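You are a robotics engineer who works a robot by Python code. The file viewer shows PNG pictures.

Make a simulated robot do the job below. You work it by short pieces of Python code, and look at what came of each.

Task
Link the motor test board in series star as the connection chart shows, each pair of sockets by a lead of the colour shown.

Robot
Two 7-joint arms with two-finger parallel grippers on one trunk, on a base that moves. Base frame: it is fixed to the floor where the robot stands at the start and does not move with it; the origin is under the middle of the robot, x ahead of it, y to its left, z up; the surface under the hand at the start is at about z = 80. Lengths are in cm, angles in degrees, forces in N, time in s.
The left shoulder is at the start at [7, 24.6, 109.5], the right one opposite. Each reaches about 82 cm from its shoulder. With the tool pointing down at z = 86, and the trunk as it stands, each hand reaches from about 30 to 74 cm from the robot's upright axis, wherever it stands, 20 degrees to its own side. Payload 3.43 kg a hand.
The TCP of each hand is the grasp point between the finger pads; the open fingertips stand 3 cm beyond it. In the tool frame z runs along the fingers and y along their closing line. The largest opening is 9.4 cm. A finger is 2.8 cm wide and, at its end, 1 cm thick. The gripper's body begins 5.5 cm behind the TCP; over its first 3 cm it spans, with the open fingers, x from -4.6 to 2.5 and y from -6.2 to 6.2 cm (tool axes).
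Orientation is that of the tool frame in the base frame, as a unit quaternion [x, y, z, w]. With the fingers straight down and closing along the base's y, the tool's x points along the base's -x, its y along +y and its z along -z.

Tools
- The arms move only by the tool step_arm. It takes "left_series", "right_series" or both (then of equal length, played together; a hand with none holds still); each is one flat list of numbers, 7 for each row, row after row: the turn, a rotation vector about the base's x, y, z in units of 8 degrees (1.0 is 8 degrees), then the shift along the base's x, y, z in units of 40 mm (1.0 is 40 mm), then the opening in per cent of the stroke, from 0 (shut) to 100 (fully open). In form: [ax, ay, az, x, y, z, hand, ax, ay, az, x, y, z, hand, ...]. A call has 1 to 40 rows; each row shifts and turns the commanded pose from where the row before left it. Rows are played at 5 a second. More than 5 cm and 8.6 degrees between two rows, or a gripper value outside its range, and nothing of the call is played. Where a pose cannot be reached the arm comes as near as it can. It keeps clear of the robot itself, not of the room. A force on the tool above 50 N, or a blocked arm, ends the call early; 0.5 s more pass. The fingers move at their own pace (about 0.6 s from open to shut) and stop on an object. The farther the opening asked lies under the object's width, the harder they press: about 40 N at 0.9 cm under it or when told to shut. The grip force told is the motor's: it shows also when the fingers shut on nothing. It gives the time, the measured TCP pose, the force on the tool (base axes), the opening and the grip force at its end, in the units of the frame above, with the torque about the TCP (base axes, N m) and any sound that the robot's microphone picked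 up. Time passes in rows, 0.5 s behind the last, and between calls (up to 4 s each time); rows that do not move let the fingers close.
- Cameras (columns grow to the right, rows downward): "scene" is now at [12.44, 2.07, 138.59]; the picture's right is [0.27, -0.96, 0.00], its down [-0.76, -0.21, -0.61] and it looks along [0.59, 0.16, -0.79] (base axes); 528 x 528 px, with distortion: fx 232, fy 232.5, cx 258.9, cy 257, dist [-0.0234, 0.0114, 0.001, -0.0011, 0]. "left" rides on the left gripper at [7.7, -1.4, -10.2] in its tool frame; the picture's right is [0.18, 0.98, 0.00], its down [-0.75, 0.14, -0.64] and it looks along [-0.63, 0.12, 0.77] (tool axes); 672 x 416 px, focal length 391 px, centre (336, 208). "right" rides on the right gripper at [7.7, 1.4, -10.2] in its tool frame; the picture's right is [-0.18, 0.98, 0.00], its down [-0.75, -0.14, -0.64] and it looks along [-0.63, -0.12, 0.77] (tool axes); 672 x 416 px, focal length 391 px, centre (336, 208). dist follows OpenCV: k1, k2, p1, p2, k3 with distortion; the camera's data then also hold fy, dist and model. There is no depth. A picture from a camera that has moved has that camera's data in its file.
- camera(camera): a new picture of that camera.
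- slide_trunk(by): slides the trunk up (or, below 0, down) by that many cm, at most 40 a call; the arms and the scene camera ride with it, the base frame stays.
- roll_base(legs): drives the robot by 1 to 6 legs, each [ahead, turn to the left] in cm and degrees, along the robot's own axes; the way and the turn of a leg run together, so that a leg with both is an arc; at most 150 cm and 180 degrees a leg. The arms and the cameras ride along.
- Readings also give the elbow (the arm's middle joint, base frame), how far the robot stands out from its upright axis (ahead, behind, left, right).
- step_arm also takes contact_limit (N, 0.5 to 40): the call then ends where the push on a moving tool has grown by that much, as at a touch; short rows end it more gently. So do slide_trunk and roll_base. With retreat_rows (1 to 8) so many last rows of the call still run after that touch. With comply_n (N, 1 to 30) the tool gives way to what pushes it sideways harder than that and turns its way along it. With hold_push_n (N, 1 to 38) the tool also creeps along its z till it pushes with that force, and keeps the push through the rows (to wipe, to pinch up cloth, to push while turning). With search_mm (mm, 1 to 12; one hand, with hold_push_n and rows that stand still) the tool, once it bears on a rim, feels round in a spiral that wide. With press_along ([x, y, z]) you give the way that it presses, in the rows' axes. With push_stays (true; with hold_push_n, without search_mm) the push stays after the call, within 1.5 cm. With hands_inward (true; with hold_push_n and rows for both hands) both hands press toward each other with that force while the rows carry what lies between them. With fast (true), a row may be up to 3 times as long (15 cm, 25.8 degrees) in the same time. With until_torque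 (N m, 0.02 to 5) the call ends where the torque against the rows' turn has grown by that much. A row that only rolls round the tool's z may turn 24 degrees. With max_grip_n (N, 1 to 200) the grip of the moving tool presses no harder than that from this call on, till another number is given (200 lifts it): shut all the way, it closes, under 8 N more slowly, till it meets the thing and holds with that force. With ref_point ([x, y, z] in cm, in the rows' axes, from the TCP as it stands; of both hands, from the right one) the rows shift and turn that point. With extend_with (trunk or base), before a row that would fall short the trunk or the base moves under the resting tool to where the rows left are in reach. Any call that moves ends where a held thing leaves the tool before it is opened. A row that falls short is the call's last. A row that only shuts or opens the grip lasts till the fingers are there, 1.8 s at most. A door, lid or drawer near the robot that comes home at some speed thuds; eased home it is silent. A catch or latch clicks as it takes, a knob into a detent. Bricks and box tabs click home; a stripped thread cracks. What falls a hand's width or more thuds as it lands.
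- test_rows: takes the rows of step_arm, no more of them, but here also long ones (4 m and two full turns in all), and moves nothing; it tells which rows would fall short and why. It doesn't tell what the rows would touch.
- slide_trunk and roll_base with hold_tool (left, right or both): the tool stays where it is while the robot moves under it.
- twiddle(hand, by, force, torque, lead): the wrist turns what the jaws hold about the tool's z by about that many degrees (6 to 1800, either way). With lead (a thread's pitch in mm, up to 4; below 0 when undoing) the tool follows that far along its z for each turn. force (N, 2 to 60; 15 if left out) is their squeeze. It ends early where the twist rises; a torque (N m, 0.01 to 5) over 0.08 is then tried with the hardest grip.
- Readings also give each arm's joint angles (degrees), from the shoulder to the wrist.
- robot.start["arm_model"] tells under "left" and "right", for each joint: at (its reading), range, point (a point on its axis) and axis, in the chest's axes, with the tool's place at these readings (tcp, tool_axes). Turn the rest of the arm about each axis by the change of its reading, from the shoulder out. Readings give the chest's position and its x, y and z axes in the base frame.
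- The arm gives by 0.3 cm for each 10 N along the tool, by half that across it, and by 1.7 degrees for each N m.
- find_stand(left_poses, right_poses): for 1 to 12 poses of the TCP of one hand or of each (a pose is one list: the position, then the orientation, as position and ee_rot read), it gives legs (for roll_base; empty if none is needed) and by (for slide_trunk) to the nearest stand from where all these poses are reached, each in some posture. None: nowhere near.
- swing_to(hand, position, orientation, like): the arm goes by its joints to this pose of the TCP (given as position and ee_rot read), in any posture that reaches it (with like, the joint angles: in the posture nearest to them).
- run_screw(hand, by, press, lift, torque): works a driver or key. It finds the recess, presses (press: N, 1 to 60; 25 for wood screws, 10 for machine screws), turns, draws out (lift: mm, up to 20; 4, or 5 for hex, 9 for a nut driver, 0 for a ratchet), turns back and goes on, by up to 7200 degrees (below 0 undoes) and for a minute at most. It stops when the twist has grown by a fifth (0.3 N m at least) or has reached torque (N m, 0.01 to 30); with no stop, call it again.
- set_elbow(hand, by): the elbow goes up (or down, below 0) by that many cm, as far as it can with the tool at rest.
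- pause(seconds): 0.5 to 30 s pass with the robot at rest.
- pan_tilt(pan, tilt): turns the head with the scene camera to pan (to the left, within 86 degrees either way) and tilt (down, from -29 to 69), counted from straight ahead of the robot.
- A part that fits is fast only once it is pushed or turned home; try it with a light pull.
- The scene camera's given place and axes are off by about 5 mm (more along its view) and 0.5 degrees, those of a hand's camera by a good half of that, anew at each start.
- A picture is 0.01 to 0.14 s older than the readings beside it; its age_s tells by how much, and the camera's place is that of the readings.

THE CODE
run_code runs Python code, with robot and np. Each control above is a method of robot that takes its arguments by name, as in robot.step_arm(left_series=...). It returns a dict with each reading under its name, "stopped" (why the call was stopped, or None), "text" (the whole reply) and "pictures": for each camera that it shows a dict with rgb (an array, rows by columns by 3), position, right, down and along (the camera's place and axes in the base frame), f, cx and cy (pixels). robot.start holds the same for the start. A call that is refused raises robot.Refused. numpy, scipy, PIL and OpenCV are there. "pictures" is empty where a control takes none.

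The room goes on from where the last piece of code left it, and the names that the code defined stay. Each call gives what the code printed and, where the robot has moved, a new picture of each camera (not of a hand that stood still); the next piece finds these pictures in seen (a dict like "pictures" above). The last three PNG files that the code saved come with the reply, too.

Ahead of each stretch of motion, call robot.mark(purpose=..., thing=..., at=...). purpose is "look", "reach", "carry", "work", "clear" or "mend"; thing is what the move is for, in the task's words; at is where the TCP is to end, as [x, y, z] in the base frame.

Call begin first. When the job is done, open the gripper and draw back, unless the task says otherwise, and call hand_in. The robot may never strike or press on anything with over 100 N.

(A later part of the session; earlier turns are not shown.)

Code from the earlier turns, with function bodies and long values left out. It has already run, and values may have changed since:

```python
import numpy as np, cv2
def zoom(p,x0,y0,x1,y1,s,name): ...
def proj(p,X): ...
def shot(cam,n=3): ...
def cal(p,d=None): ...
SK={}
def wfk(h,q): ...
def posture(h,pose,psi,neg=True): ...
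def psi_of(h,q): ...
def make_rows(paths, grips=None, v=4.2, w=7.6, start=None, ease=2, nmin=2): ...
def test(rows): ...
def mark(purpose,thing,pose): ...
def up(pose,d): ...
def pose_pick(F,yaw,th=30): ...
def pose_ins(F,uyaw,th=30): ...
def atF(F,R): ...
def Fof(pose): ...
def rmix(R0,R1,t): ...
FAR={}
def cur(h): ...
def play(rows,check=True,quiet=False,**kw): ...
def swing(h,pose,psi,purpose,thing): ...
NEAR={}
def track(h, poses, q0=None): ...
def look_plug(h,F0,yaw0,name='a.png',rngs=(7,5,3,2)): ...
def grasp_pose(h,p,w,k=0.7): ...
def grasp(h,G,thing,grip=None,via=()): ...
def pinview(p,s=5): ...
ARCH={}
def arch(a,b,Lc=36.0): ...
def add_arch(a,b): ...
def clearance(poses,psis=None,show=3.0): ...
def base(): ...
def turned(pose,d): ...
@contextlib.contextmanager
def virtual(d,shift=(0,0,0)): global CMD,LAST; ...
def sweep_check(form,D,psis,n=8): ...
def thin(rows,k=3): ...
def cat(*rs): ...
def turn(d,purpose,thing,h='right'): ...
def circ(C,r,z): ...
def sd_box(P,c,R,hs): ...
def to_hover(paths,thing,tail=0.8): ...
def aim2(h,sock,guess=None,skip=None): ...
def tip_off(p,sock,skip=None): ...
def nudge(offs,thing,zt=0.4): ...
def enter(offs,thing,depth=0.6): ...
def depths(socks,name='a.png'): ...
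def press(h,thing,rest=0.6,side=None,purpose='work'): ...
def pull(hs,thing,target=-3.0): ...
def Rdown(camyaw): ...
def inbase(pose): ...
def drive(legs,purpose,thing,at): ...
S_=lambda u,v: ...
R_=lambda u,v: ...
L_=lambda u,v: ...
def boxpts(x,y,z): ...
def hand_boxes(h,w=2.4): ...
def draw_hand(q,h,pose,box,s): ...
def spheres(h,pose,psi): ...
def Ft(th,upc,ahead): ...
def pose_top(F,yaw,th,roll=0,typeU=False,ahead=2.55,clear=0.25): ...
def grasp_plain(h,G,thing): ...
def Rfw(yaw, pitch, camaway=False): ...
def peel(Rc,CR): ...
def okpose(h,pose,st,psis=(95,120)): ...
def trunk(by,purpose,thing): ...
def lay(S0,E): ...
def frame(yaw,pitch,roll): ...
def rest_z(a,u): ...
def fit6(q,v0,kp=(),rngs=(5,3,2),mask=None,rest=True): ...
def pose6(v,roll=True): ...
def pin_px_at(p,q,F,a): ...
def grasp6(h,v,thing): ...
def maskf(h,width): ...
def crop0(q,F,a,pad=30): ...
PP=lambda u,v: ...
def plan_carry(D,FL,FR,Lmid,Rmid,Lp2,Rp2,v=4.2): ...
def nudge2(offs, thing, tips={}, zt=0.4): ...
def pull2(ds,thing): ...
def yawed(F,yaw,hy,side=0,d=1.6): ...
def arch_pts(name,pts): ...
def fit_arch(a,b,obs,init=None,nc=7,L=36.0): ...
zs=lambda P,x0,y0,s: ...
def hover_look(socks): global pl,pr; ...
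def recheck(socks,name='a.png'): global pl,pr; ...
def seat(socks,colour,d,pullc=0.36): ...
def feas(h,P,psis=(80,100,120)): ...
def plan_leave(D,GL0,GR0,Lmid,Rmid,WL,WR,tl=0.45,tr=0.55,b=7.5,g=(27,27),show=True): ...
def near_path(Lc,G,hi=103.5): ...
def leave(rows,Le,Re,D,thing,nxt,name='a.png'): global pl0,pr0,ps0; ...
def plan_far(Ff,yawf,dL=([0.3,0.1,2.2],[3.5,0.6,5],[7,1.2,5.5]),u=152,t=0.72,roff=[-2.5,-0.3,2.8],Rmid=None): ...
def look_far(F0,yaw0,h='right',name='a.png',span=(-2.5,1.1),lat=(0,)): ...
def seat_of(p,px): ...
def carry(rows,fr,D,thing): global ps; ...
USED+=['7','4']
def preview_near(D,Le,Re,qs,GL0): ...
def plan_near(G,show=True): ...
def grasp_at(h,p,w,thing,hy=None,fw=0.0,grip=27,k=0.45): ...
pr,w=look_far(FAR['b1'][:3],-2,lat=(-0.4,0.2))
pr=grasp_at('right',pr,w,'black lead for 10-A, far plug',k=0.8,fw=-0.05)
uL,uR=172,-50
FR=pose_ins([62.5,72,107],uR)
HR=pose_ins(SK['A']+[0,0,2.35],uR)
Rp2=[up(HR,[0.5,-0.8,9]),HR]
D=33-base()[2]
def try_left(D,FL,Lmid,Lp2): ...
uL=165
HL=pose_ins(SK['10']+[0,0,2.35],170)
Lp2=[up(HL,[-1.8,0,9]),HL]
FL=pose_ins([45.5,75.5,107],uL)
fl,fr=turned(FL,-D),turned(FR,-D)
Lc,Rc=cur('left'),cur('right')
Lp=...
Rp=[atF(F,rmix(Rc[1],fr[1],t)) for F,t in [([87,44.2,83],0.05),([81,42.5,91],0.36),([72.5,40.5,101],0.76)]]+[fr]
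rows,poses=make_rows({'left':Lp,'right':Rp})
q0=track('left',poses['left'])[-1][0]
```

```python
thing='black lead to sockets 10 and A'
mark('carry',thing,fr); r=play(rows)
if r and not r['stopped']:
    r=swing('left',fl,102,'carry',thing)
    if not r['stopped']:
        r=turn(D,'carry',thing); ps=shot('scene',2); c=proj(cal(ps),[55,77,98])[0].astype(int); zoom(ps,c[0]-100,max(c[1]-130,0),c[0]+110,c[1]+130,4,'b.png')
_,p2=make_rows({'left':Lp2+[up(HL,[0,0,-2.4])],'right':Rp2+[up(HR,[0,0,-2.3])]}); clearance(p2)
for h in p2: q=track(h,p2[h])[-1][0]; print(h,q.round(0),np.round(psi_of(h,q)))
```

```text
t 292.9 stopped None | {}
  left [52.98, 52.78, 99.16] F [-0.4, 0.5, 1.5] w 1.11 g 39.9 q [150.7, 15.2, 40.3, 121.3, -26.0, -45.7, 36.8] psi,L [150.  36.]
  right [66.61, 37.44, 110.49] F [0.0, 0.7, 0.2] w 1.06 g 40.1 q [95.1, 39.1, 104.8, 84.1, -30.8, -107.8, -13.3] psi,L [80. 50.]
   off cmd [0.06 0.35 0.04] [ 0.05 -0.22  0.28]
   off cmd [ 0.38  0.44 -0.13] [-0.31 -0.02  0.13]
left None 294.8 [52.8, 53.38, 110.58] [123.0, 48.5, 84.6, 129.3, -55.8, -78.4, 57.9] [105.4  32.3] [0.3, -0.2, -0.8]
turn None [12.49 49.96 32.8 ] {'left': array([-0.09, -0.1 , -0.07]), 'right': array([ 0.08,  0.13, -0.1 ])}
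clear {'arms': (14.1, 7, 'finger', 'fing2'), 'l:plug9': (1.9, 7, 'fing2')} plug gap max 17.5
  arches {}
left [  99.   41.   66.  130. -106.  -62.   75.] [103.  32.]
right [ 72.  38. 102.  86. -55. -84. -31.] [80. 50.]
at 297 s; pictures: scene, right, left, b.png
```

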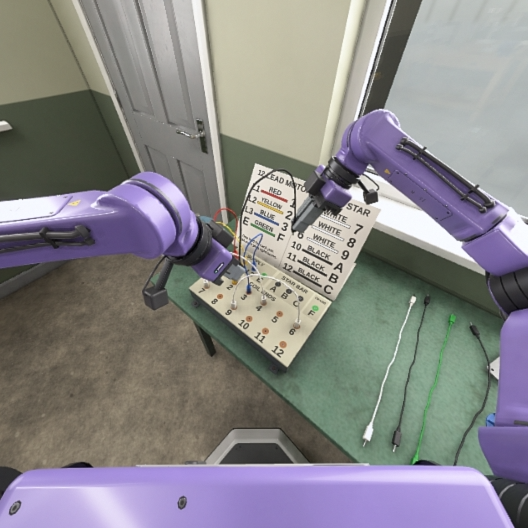

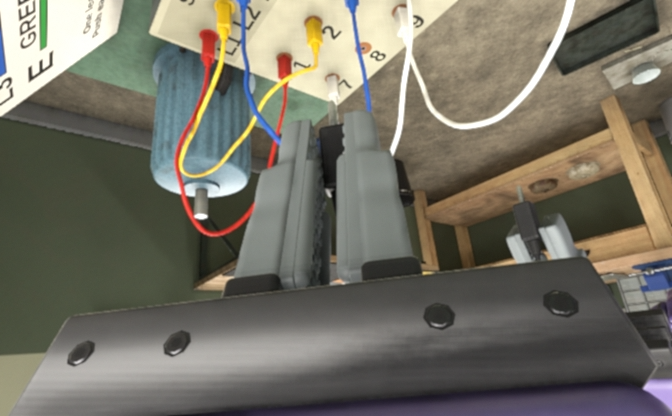

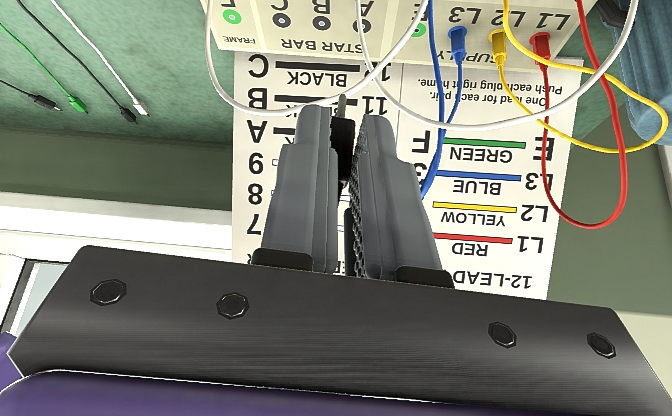

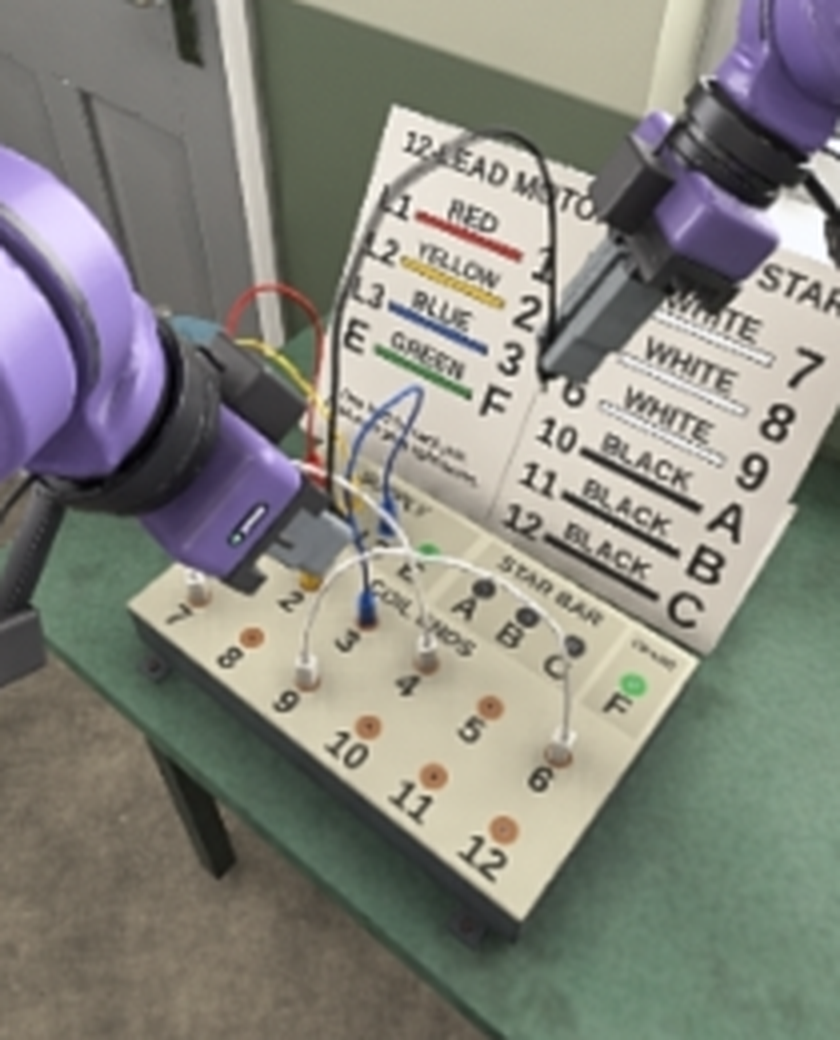

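```python
cs=cal(ps); cl=cal(shot('left',1)); cr=cal(shot('right',1)); c=proj(cs,[55,77,98])[0].astype(int); x0,y0=c[0]-100,max(c[1]-130,0)
fit_arch('7','4',[(cs,zs([(305,466),(345,482),(380,515),(405,560),(422,610)],x0,y0,4)),(cr,[(410,10),(406,70),(401,120),(394,150),(336,100)]),(cl,[(359,10),(366,70),(385,110),(430,124),(480,127),(540,114),(590,85),(620,45),(633,8)])])
_,p2=make_rows({'left':Lp2+[up(HL,[0,0,-2.4])],'right':Rp2+[up(HR,[0,0,-2.3])]}); clearance(p2)
r=to_hover({'left':Lp2,'right':Rp2},thing)
O=hover_look({'left':'10','right':'A'})
```

```text
7 4 res 0.56 len 36.9
[[49.5, 91.5, 88.8], [49.9, 91.3, 92.5], [50.8, 90.7, 96.1], [51.6, 89.1, 99.3], [52.2, 86.3, 101.5], [52.6, 82.7, 102.3], [53.3, 79.1, 101.7], [54.1, 76.5, 99.4], [54.0, 75.4, 95.9], [53.7, 74.8, 92.2]]
clear {'arms': (14.1, 7, 'finger', 'fing2'), 'l:plug9': (1.9, 7, 'fing2')} plug gap max 17.5
  arches {}
t 299.9 stopped None | {}
  left [45.8, 75.13, 91.09] F [0.2, -0.1, 0.8] w 1.11 g 40.5 q [102.5, 40.7, 67.4, 130.5, -101.1, -63.2, 74.5] psi,L [104.  32.]
  right [63.13, 72.49, 90.9] F [-0.6, 0.0, 0.2] w 1.06 g 40.6 q [75.1, 38.8, 100.5, 87.1, -53.2, -85.0, -29.2] psi,L [81. 49.]
   off cmd [ 0.24 -0.15 -0.06] [0.17 0.07 0.06]
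   off cmd [-0.07  0.18 -0.25] [ 0.11 -0.02  0.14]
left 10 rings ['8', '10', '11', '12', '5', 'C', 'F'] e [-0.04  0.09 -0.   -0.03  0.02  0.01] px [342.  98.] 10.8 tip-socket [ 0.17 -0.19  0.85] axis [-0.008  0.002 -1.   ]
right A rings ['10', '11', '5', 'A'] e [ 0.15 -0.11 -0.02  0.05 -0.02  0.  ] px [331.4 104.6] 8.2 tip-socket [-0.15  0.09  0.74] axis [-0.005  0.006 -1.   ]
at 300 s; pictures: scene, right, left, a.png
```

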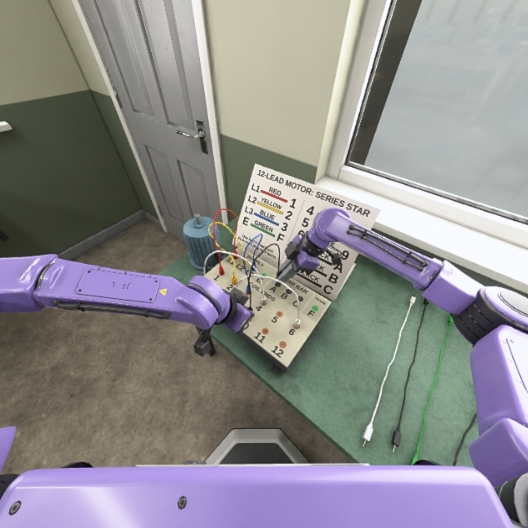

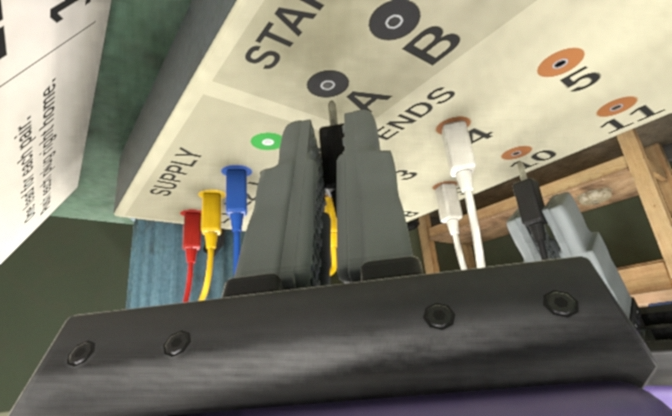

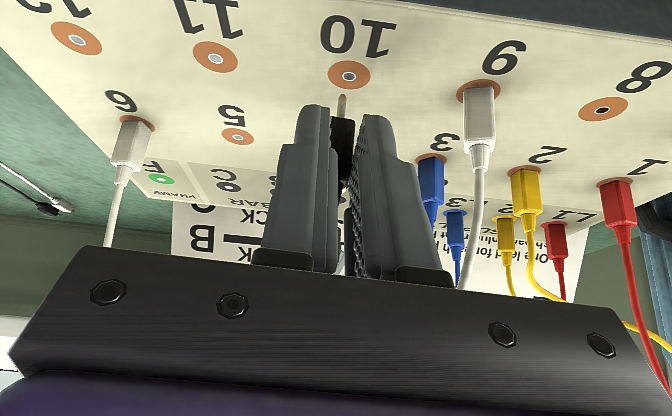

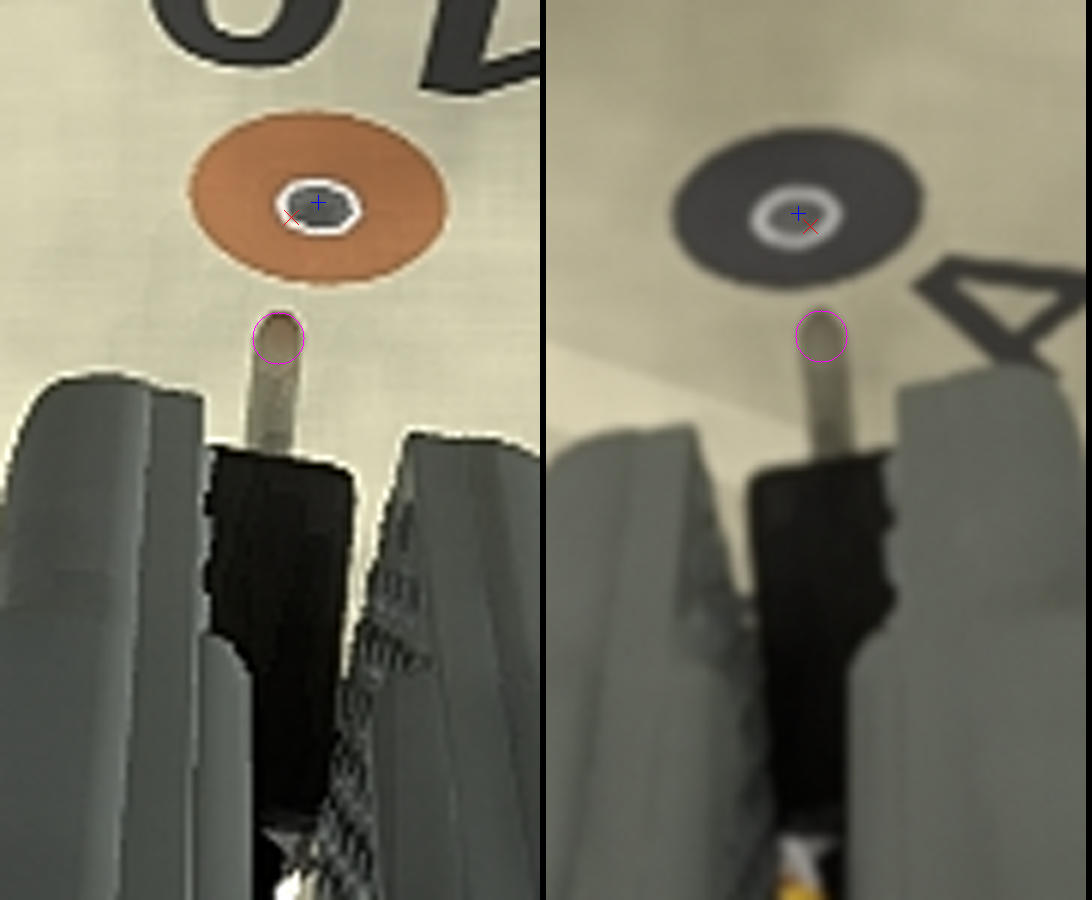

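```python
r=nudge2({h:o*[.85,.85,1] for h,o in O.items()},thing,zt=0.42)
O=recheck({'left':'10','right':'A'})
```

```text
left 10 [0.01 0.1  0.46] ['8', '10', '11', '12', '5', 'C', 'F']
right A [0.11 0.01 0.49] ['10', '11', '5', 'A', 'B']
at 301 s; pictures: scene, left, a.png
```

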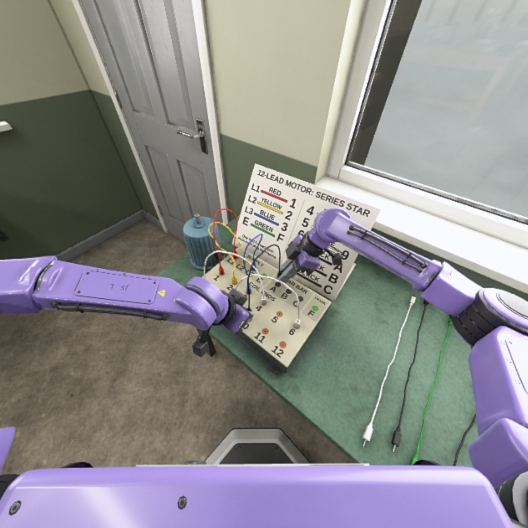

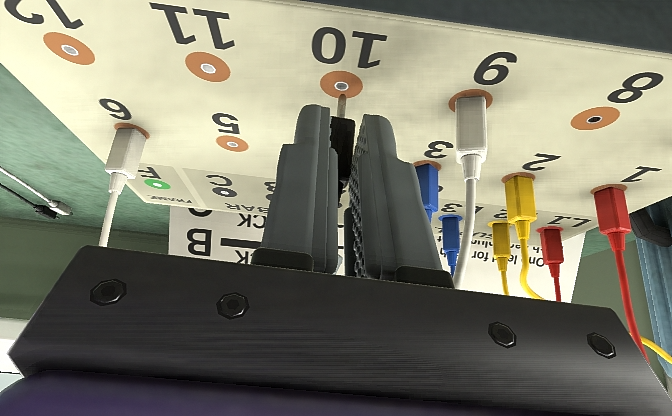

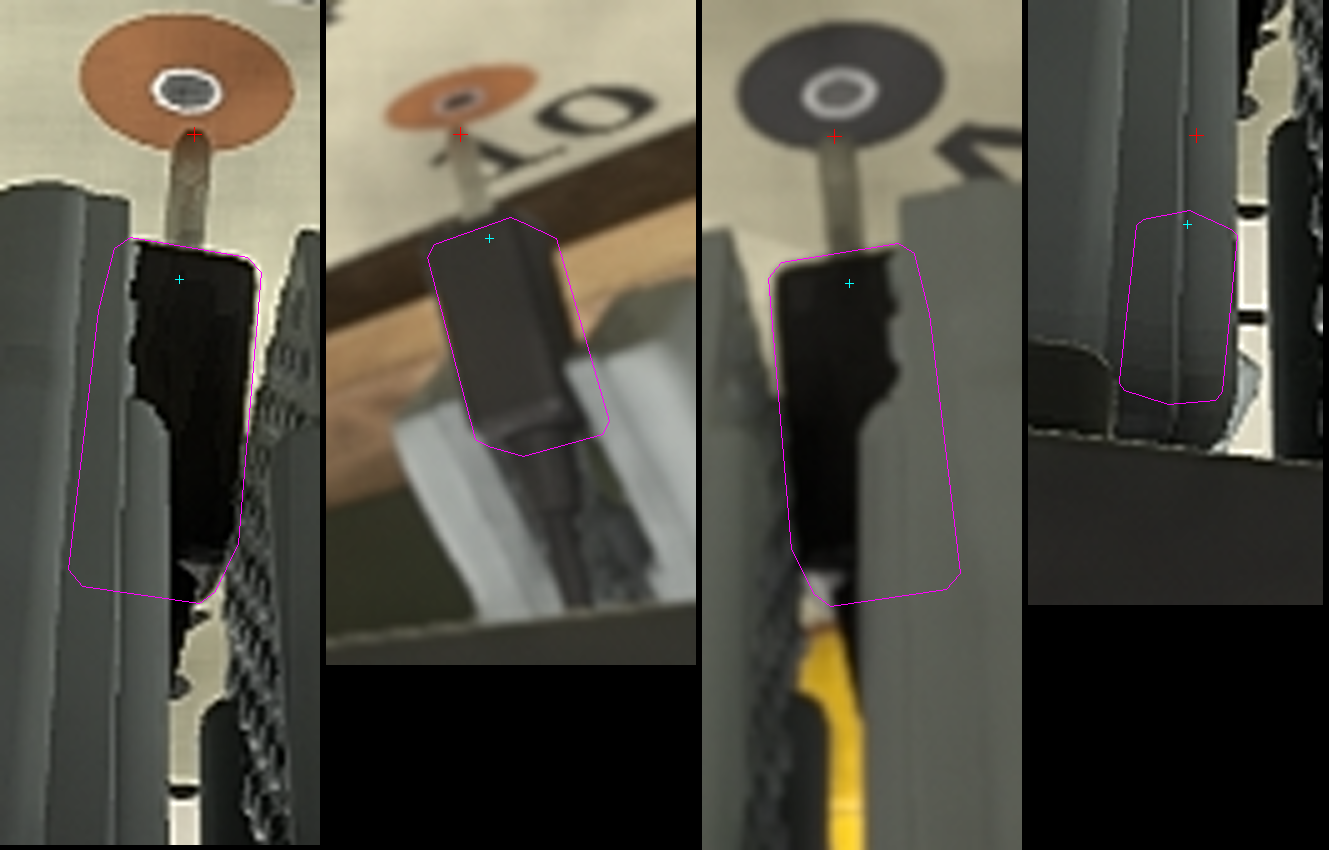

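```python
O['left']=np.array([0.05,0.08,0.43]); O['right']=np.array([0.11,-0.02,0.49])
r=enter(O,'black lead into sockets 10 and A')
d=depths({'left':'10','right':'A'})
```

```text
t 302.7 stopped None | {}
  left [45.47, 75.37, 89.87] F [2.4, 0.8, 3.8] w 1.11 g 40.4 q [101.0, 41.1, 66.1, 130.8, -104.8, -62.2, 75.4] psi,L [103.  32.]
  right [63.21, 72.47, 89.79] F [-1.9, 2.4, 1.2] w 1.06 g 40.1 q [73.1, 38.6, 101.4, 86.4, -54.5, -84.3, -30.3] psi,L [80. 50.]
   off cmd [0.11 0.01 0.18] [ 0.1  -0.4   0.17]
   off cmd [-0.    0.22  0.06] [ 0.37  0.17 -0.19]
left 10 tip-socket [-0.09  0.01 -0.38] ['8', '11', '12', '5', 'C', 'F']
right A tip-socket [-0.08  0.15 -0.4 ] ['10', '11', '5', 'B']
at 303 s; pictures: scene, right, left, a.png
```

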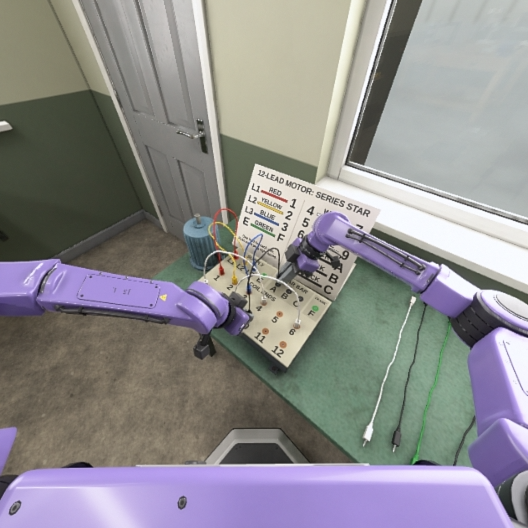

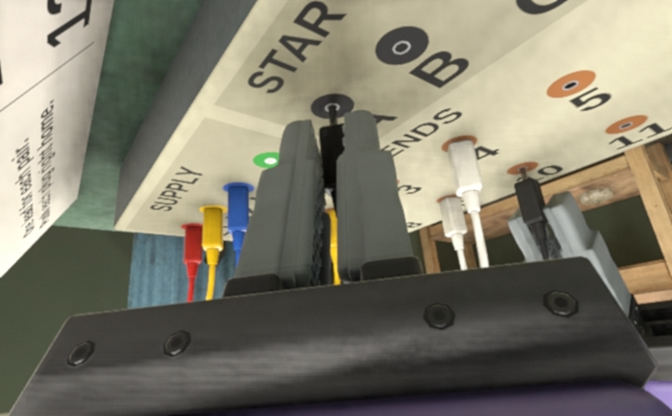

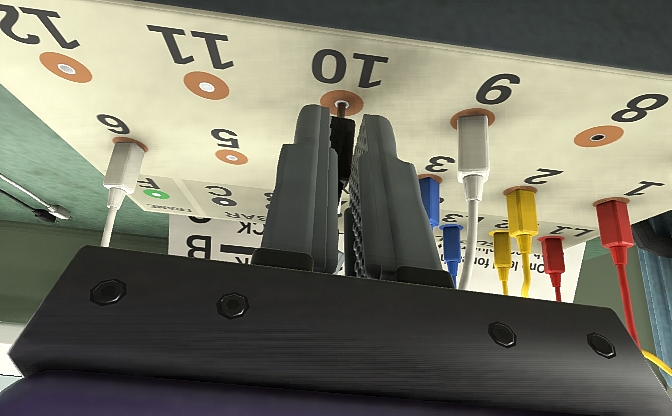

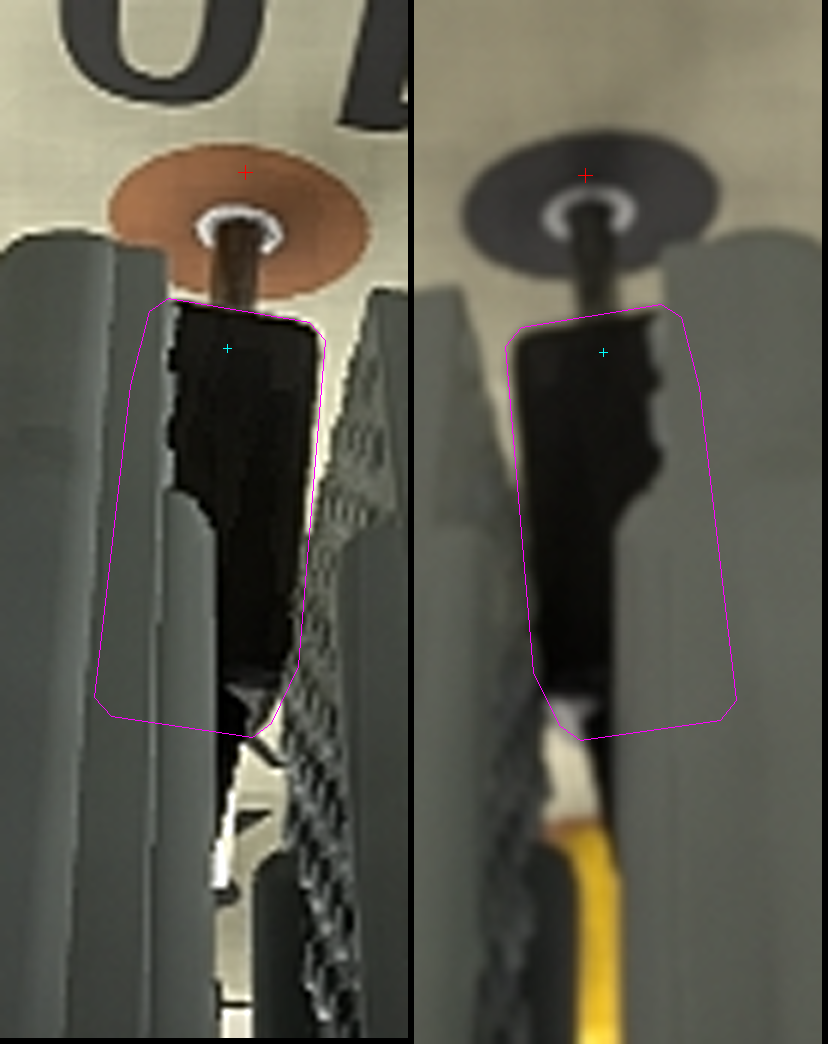

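```python
d=seat({'left':'10','right':'A'},'black',d,pullc=0.31)
```

```text
t 304.9 stopped stopped in row 9 (left hand): the force on the tool changed by as much as was asked; the commanded pose now lies on the row's line, as far along as the tool got | {'heard': 'snap'}
  left [45.35, 75.35, 88.84] F [-0.4, -0.3, 3.1] w 1.11 g 39.6 q [99.9, 41.4, 65.7, 130.8, -107.1, -61.5, 75.7] psi,L [103.  32.]
   off cmd [0. 0. 0.] [0. 0. 0.]
t 307.4 stopped stopped in row 10 (right hand): the force on the tool changed by as much as was asked; the commanded pose now lies on the row's line, as far along as the tool got | {'heard': 'snap'}
  right [63.17, 72.5, 88.75] F [0.0, -2.4, 2.3] w 1.06 g 40.1 q [73.0, 38.6, 100.3, 86.2, -55.1, -82.5, -31.6] psi,L [81. 50.]
   off cmd [0. 0. 0.] [0. 0. 0.]
left 10 tip-socket [-0.1   0.01 -1.29] ['8', '11', '12', '5', 'C', 'F']
right A tip-socket [-0.07  0.15 -1.5 ] ['10', '11', '5', 'B']
t 308.3 stopped None | {}
  left [45.38, 75.34, 88.86] F [-0.2, -3.3, -4.8] w 1.11 g 39.9 q [100.3, 41.3, 65.6, 130.7, -106.3, -61.7, 75.5] psi,L [103.  32.]
  right [63.16, 72.55, 88.78] F [-1.8, -2.2, -3.2] w 1.06 g 40.1 q [73.6, 38.2, 99.9, 86.1, -54.9, -83.2, -30.9] psi,L [81. 50.]
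   off cmd [ 0.03 -0.01 -0.31] [0.27 0.56 0.06]
   off cmd [-0.01  0.05 -0.3 ] [-0.51 -0.04  0.13]
left 10 tip-socket [-0.1   0.02 -1.29] ['8', '11', '12', '5', 'C', 'F']
right A tip-socket [-0.11  0.17 -1.52] ['11', '5', 'B']
at 308 s; pictures: scene, right, left, a.png
```

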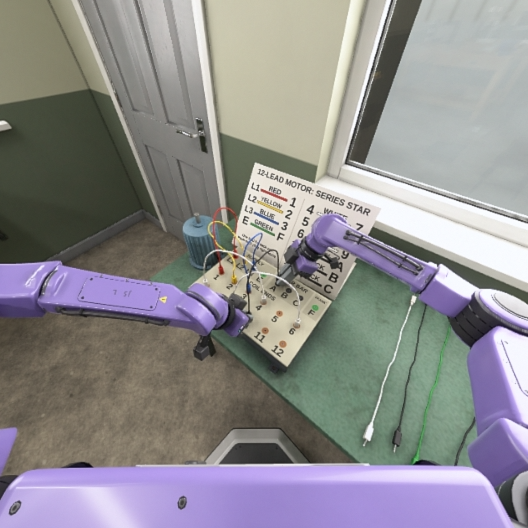

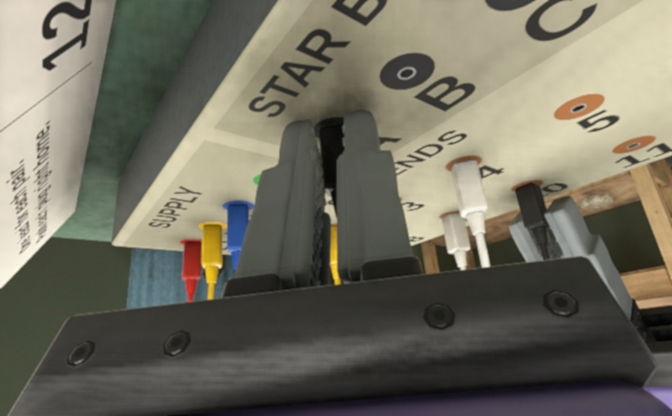

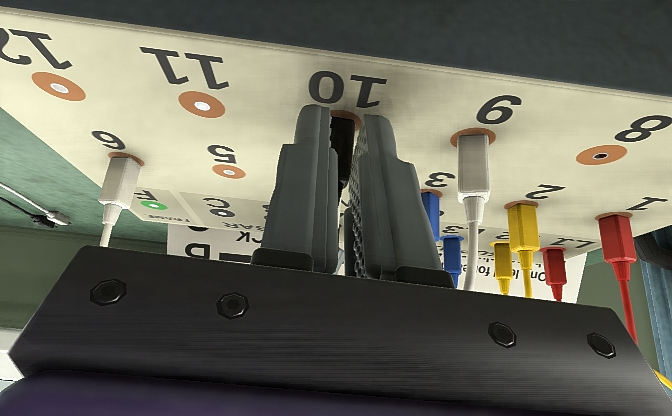

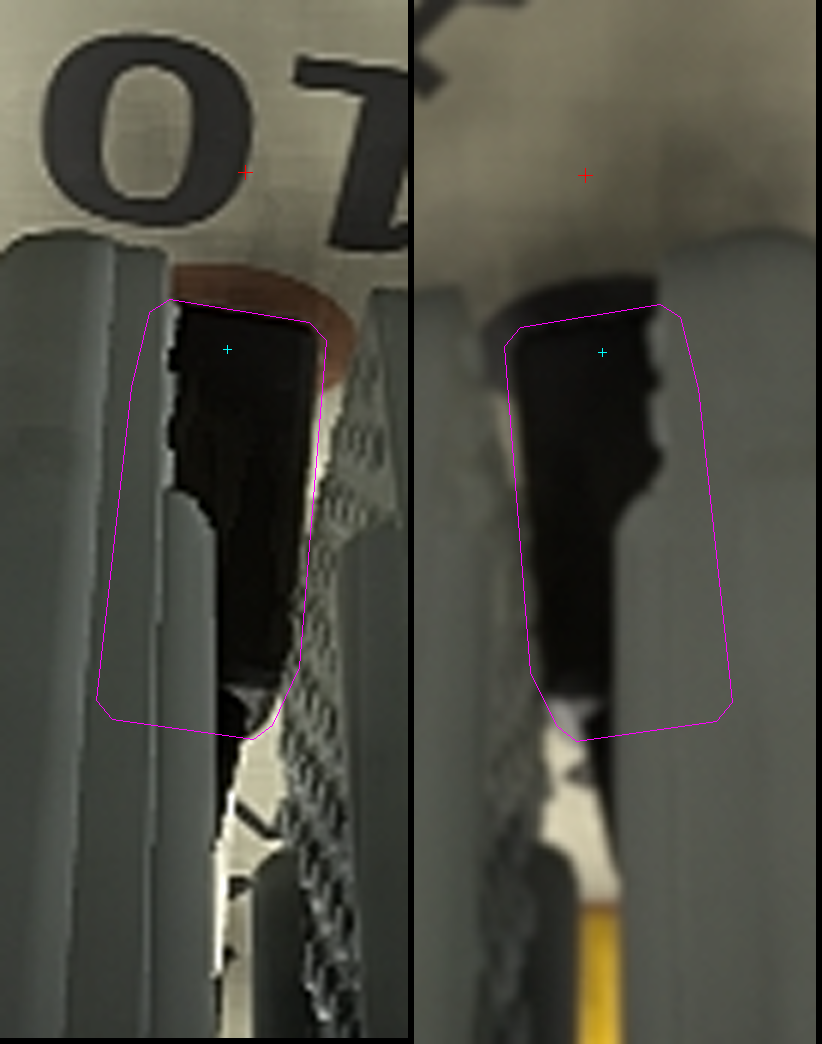

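```python
USED+=['10','A']; ARCH['10-A']=arch('10','A')
D=-11-base()[2]
GL0=pose_pick(NEAR['w2'][:3],176.5); GR0=pose_pick(FAR['w2'][:3],-3.7)
rows,Le,Re,qs=plan_leave(D,GL0,GR0,[([42.5,75,97],0.1),([41.5,73,102],0.3)],[([66,68.5,97.5],0.1),([68.5,66,101],0.34)],[47,44,104],[67,21,102],g=(25,25))
preview_near(D,Le,Re,qs,GL0)
```

```text
ends [ 41.5  69.5 104. ] [ 71.9  66.8 102. ] 14 every row is in reach
clear {'arms': (14.0, 13, 'wrist', 'wrist'), 'l:plug9': (2.1, 0, 'fing2')} plug gap max 30.5
  arches {'l:10-A': (0.3, 0, 'tip'), 'r:10-A': (0.1, 1, 'tip')}
{'left': ([127.0, 27.0, 75.0, 109.0, -14.0, -97.0, 81.0], 117), 'right': ([89.0, 50.0, 107.0, 106.0, -74.0, -104.0, -57.0], 80)}
sweep {}
near [  88.    1.   55.   73.    9. -101.   86.] 0.01 [117.  54.]
clear {'arms': (7.1, 6, 'wrist', 'block'), 'l:bench': (1.9, 11, 'fing2')} plug gap max 39.0
  arches {}
at 308 s; pictures: scene
```

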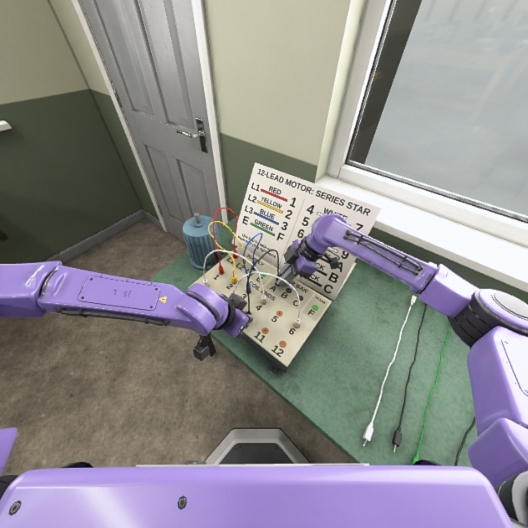

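```python
D=-9-base()[2]
rows,Le,Re,qs=plan_leave(D,GL0,GR0,[([42.5,75,97],0.1),([41.5,73,102],0.3)],[([66,68.5,97.5],0.1),([68.5,66,101],0.34)],[47,45,104],[68,22,102],g=(25,25))
add_arch('10','A')
leave(rows,Le,Re,D,'black lead 10-A','white lead for 5-8',name='c.png')
ps=shot('scene',3); c=proj(cal(ps),[55,78,92])[0].astype(int); zoom(ps,max(c[0]-100,0),c[1]-80,c[0]+90,c[1]+85,5,'b.png')
rows=plan_near(GL0)
```

```text
ends [ 41.5  69.3 104. ] [ 72.5  66.1 102. ] 14 every row is in reach
clear {'arms': (14.2, 0, 'finger', 'fing2'), 'l:plug9': (2.1, 0, 'fing2')} plug gap max 31.2
  arches {'l:10-A': (0.3, 0, 'tip'), 'r:10-A': (0.0, 1, 'tip')}
{'left': ([127.0, 26.0, 75.0, 108.0, -14.0, -97.0, 81.0], 118), 'right': ([89.0, 51.0, 107.0, 105.0, -73.0, -105.0, -57.0], 81)}
sweep {}
t 312.3 stopped None | {}
  left [42.37, 70.19, 108.14] F [0.6, 0.3, -0.4] w 2.48 g 0.1 q [127.4, 25.4, 75.0, 107.7, -13.7, -97.4, 81.0] psi,L [118.  42.]
  right [71.21, 64.83, 105.6] F [-0.8, 0.2, 1.0] w 2.47 g 0.1 q [87.9, 50.8, 107.6, 105.9, -74.1, -104.3, -57.0] psi,L [80. 42.]
   off cmd [0.36 0.08 0.03] [ 0.18  0.34 -0.09]
   off cmd [ 0.11 -0.   -0.17] [ 0.22 -0.36  0.03]
turn None [12.69 50.11 -9.1 ] {'left': array([ 0.06, -0.06, -0.02]), 'right': array([-0.1 , -0.08, -0.07])}
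10 every row is in reach
[  87.   -2.   55.   69.   10. -103.   86.] [117.  55.]
clear {'arms': (6.3, 6, 'wrist', 'block'), 'l:bench': (1.9, 13, 'fing2')} plug gap max 39.3
  arches {}
at 315 s; pictures: scene, right, left, c.png, b.png
```

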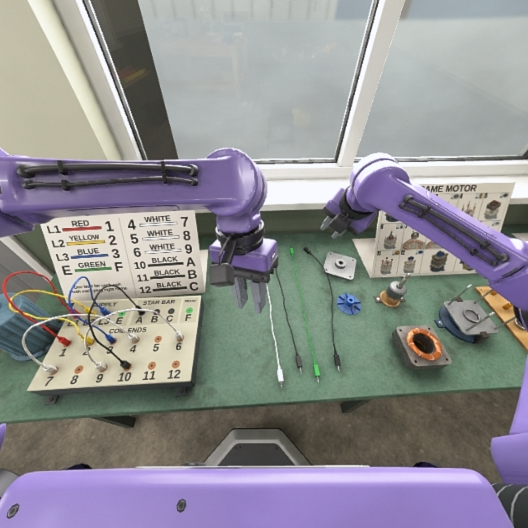

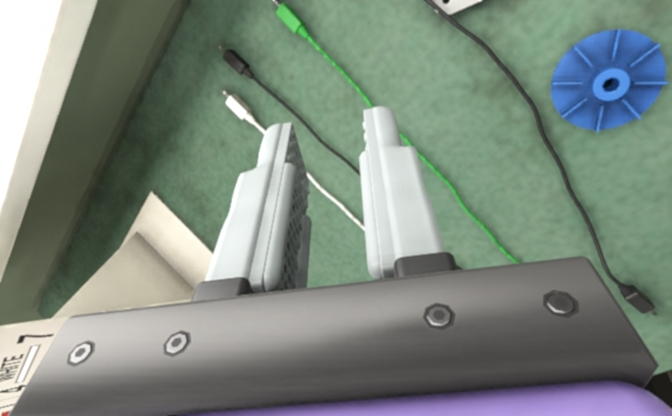

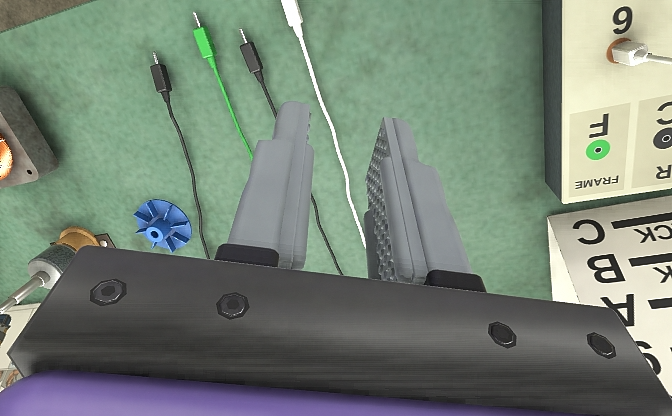

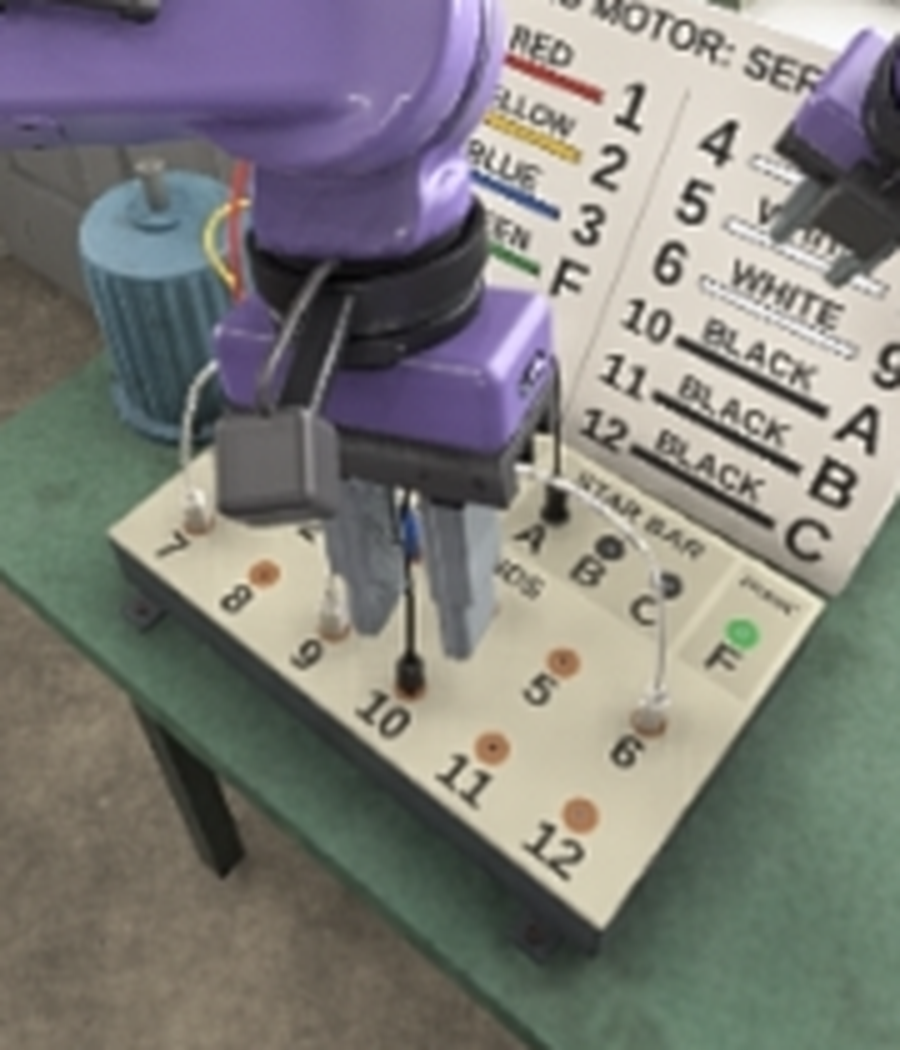

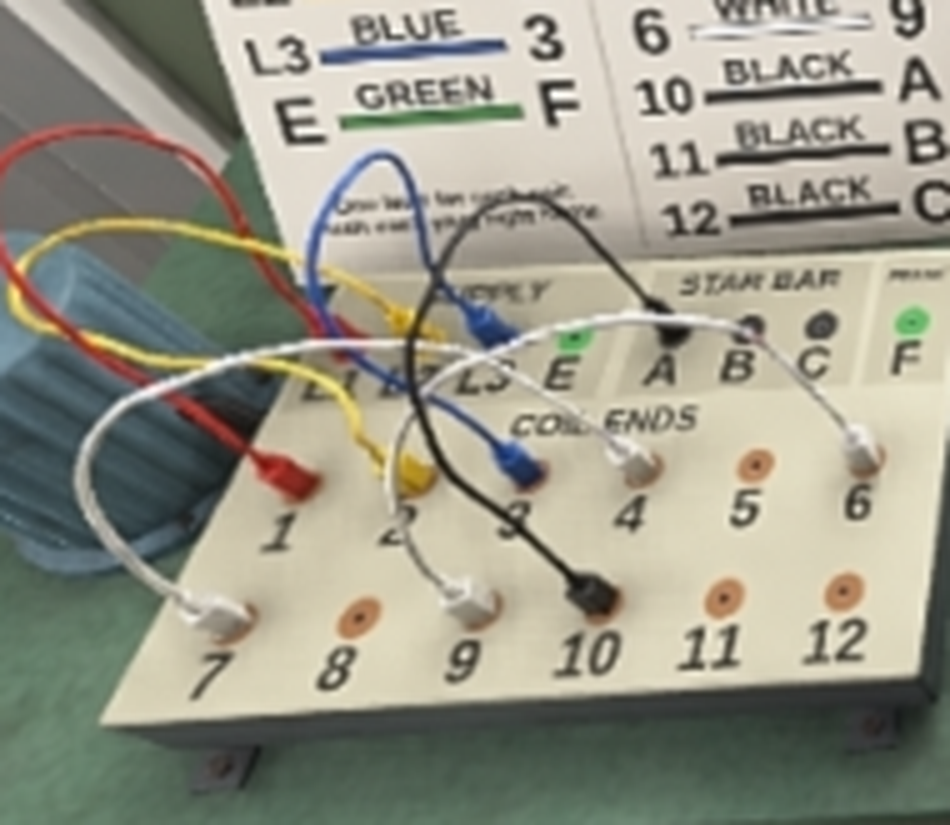

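```python
mark('reach','white lead for 5-8, near plug',GL0); r=play(rows)
pl,w=look_plug('left',NEAR['w2'][:3],NEAR['w2'][3])
```

```text
t 317.4 stopped None | {}
  left [44.05, 38.95, 85.5] F [0.1, -0.3, 0.0] w 2.48 g 0.2 q [91.5, -1.2, 56.3, 72.0, 13.2, -104.8, 88.3] psi,L [118.  54.]
   off cmd [ 0.05  0.02 -0.15] [-0.06  0.32 -0.3 ]
left plug [ 39.85  39.46  80.68 176.16] fit 0.17 128 moved [-0.13  0.11] cam-cmd [-0.13  0.01 -0.06] read-cmd [ 0.05  0.02 -0.15]
at 317 s; pictures: scene, left, a.png
```

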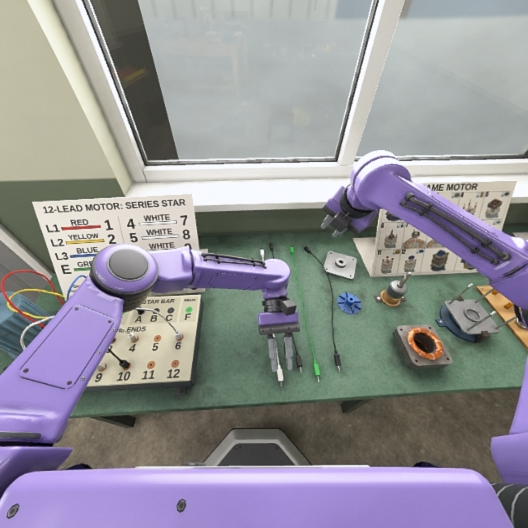

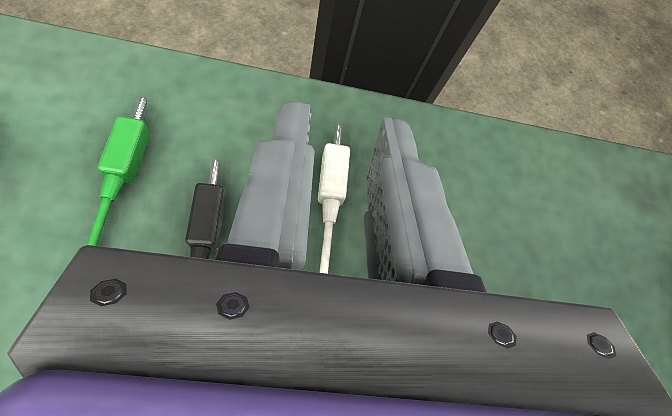

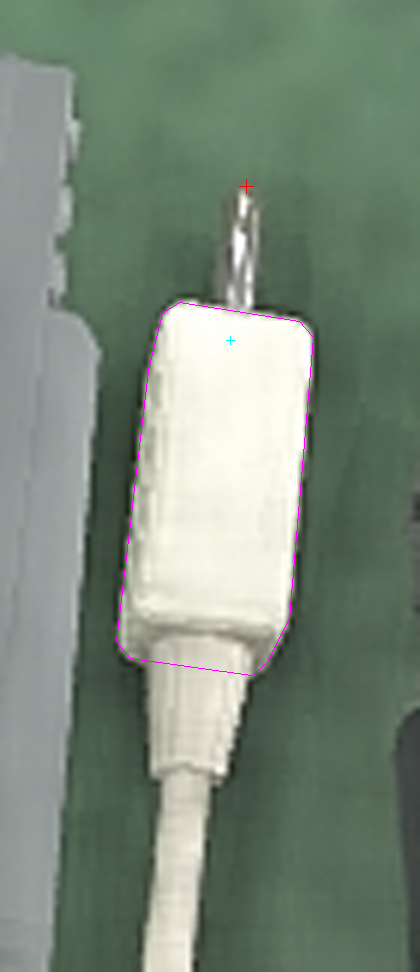

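```python
pl=grasp_at('left',pl,w,'white lead for 5-8, near plug',k=0.6,fw=-0.05)
rows,GR0=plan_far(np.array([83.5,36.5]),-4,dL=([0.3,0.1,2.2],[3.5,1.8,5],[6.7,4.2,5.5]),u=142,t=0.68,roff=[-1.5,-0.1,2.8])
```

```text
t 319.0 stopped None | {}
  left [43.62, 39.03, 82.81] F [-0.1, -0.3, -0.1] w 1.09 g 40.1 q [87.4, -3.0, 54.1, 68.5, 11.0, -103.1, 85.2] psi,L [118.  55.]
   off cmd [ 0.03 -0.18 -0.04] [-0.06  0.32  0.04]
   z cmd/read/cam 82.85 82.81 82.88
14 every row is in reach
clear {'arms': (6.3, 14, 'block', 'fore'), 'l:bench': (2.0, 0, 'fing2'), 'r:bench': (1.9, 18, 'fing2')} plug gap max 39.3
  arches {}
left [127.  12.  53. 121. -51. -52.  82.] [135.  36.]
right [  67.   20.   91.   81. -154.  -66.  -79.] [80. 51.]
at 319 s; pictures: scene, left, a.png
```

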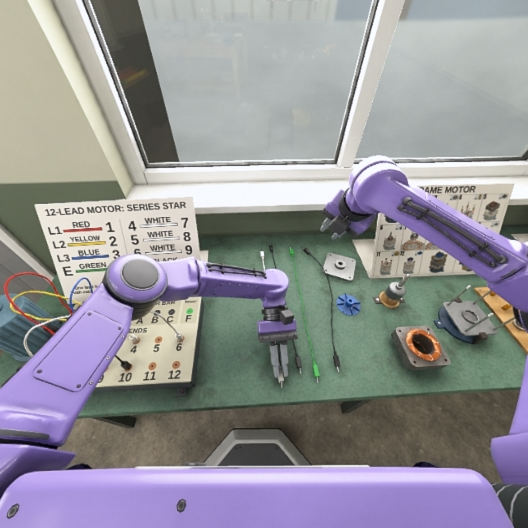

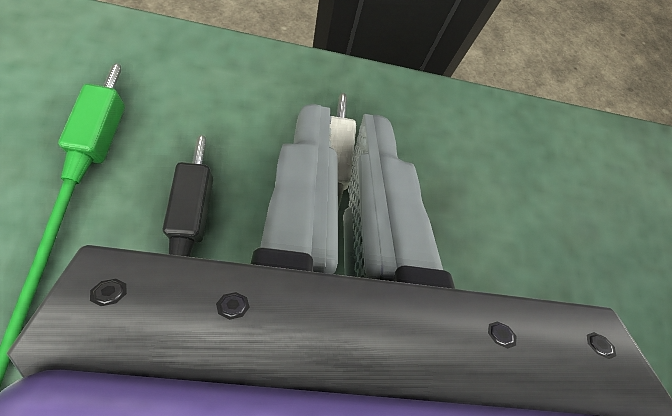

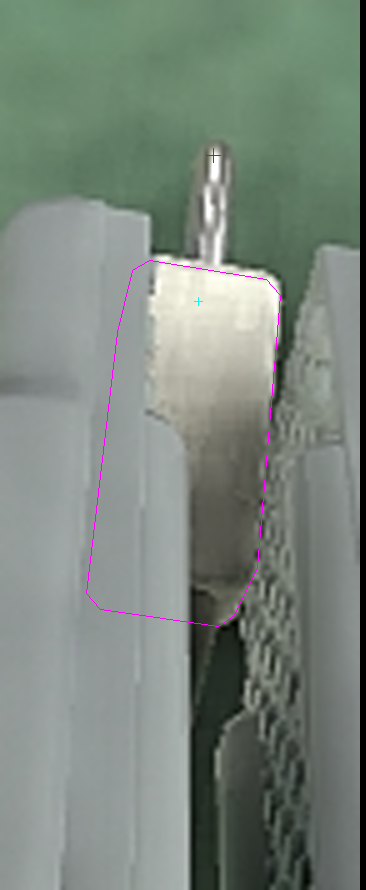

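```python
mark('reach','white lead for 5-8, far plug',GR0); r=play(rows)
pr,w=look_far(FAR['w2'][:3],-4,lat=(-0.4,0.2))
```

```text
t 322.4 stopped None | {}
  left [46.69, 44.08, 90.51] F [0.9, 0.5, 0.5] w 1.07 g 40.1 q [125.8, 12.5, 53.9, 120.4, -51.8, -53.8, 83.4] psi,L [133.  36.]
  right [78.28, 36.54, 85.47] F [0.2, 0.0, -0.4] w 2.47 g 0.2 q [66.7, 20.5, 90.2, 81.0, -154.1, -65.8, -78.4] psi,L [80. 51.]
   off cmd [-0.04 -0.06  0.13] [ 0.23  0.37 -0.1 ]
   off cmd [-0.11 -0.11 -0.18] [ 0.33 -0.43 -0.03]
right plug [83.79 36.6  80.68 -3.06] fit 0.29 125 moved [0.21 0.12] cam-cmd [ 0.03 -0.13 -0.21]
at 322 s; pictures: scene, right, left, a.png
```

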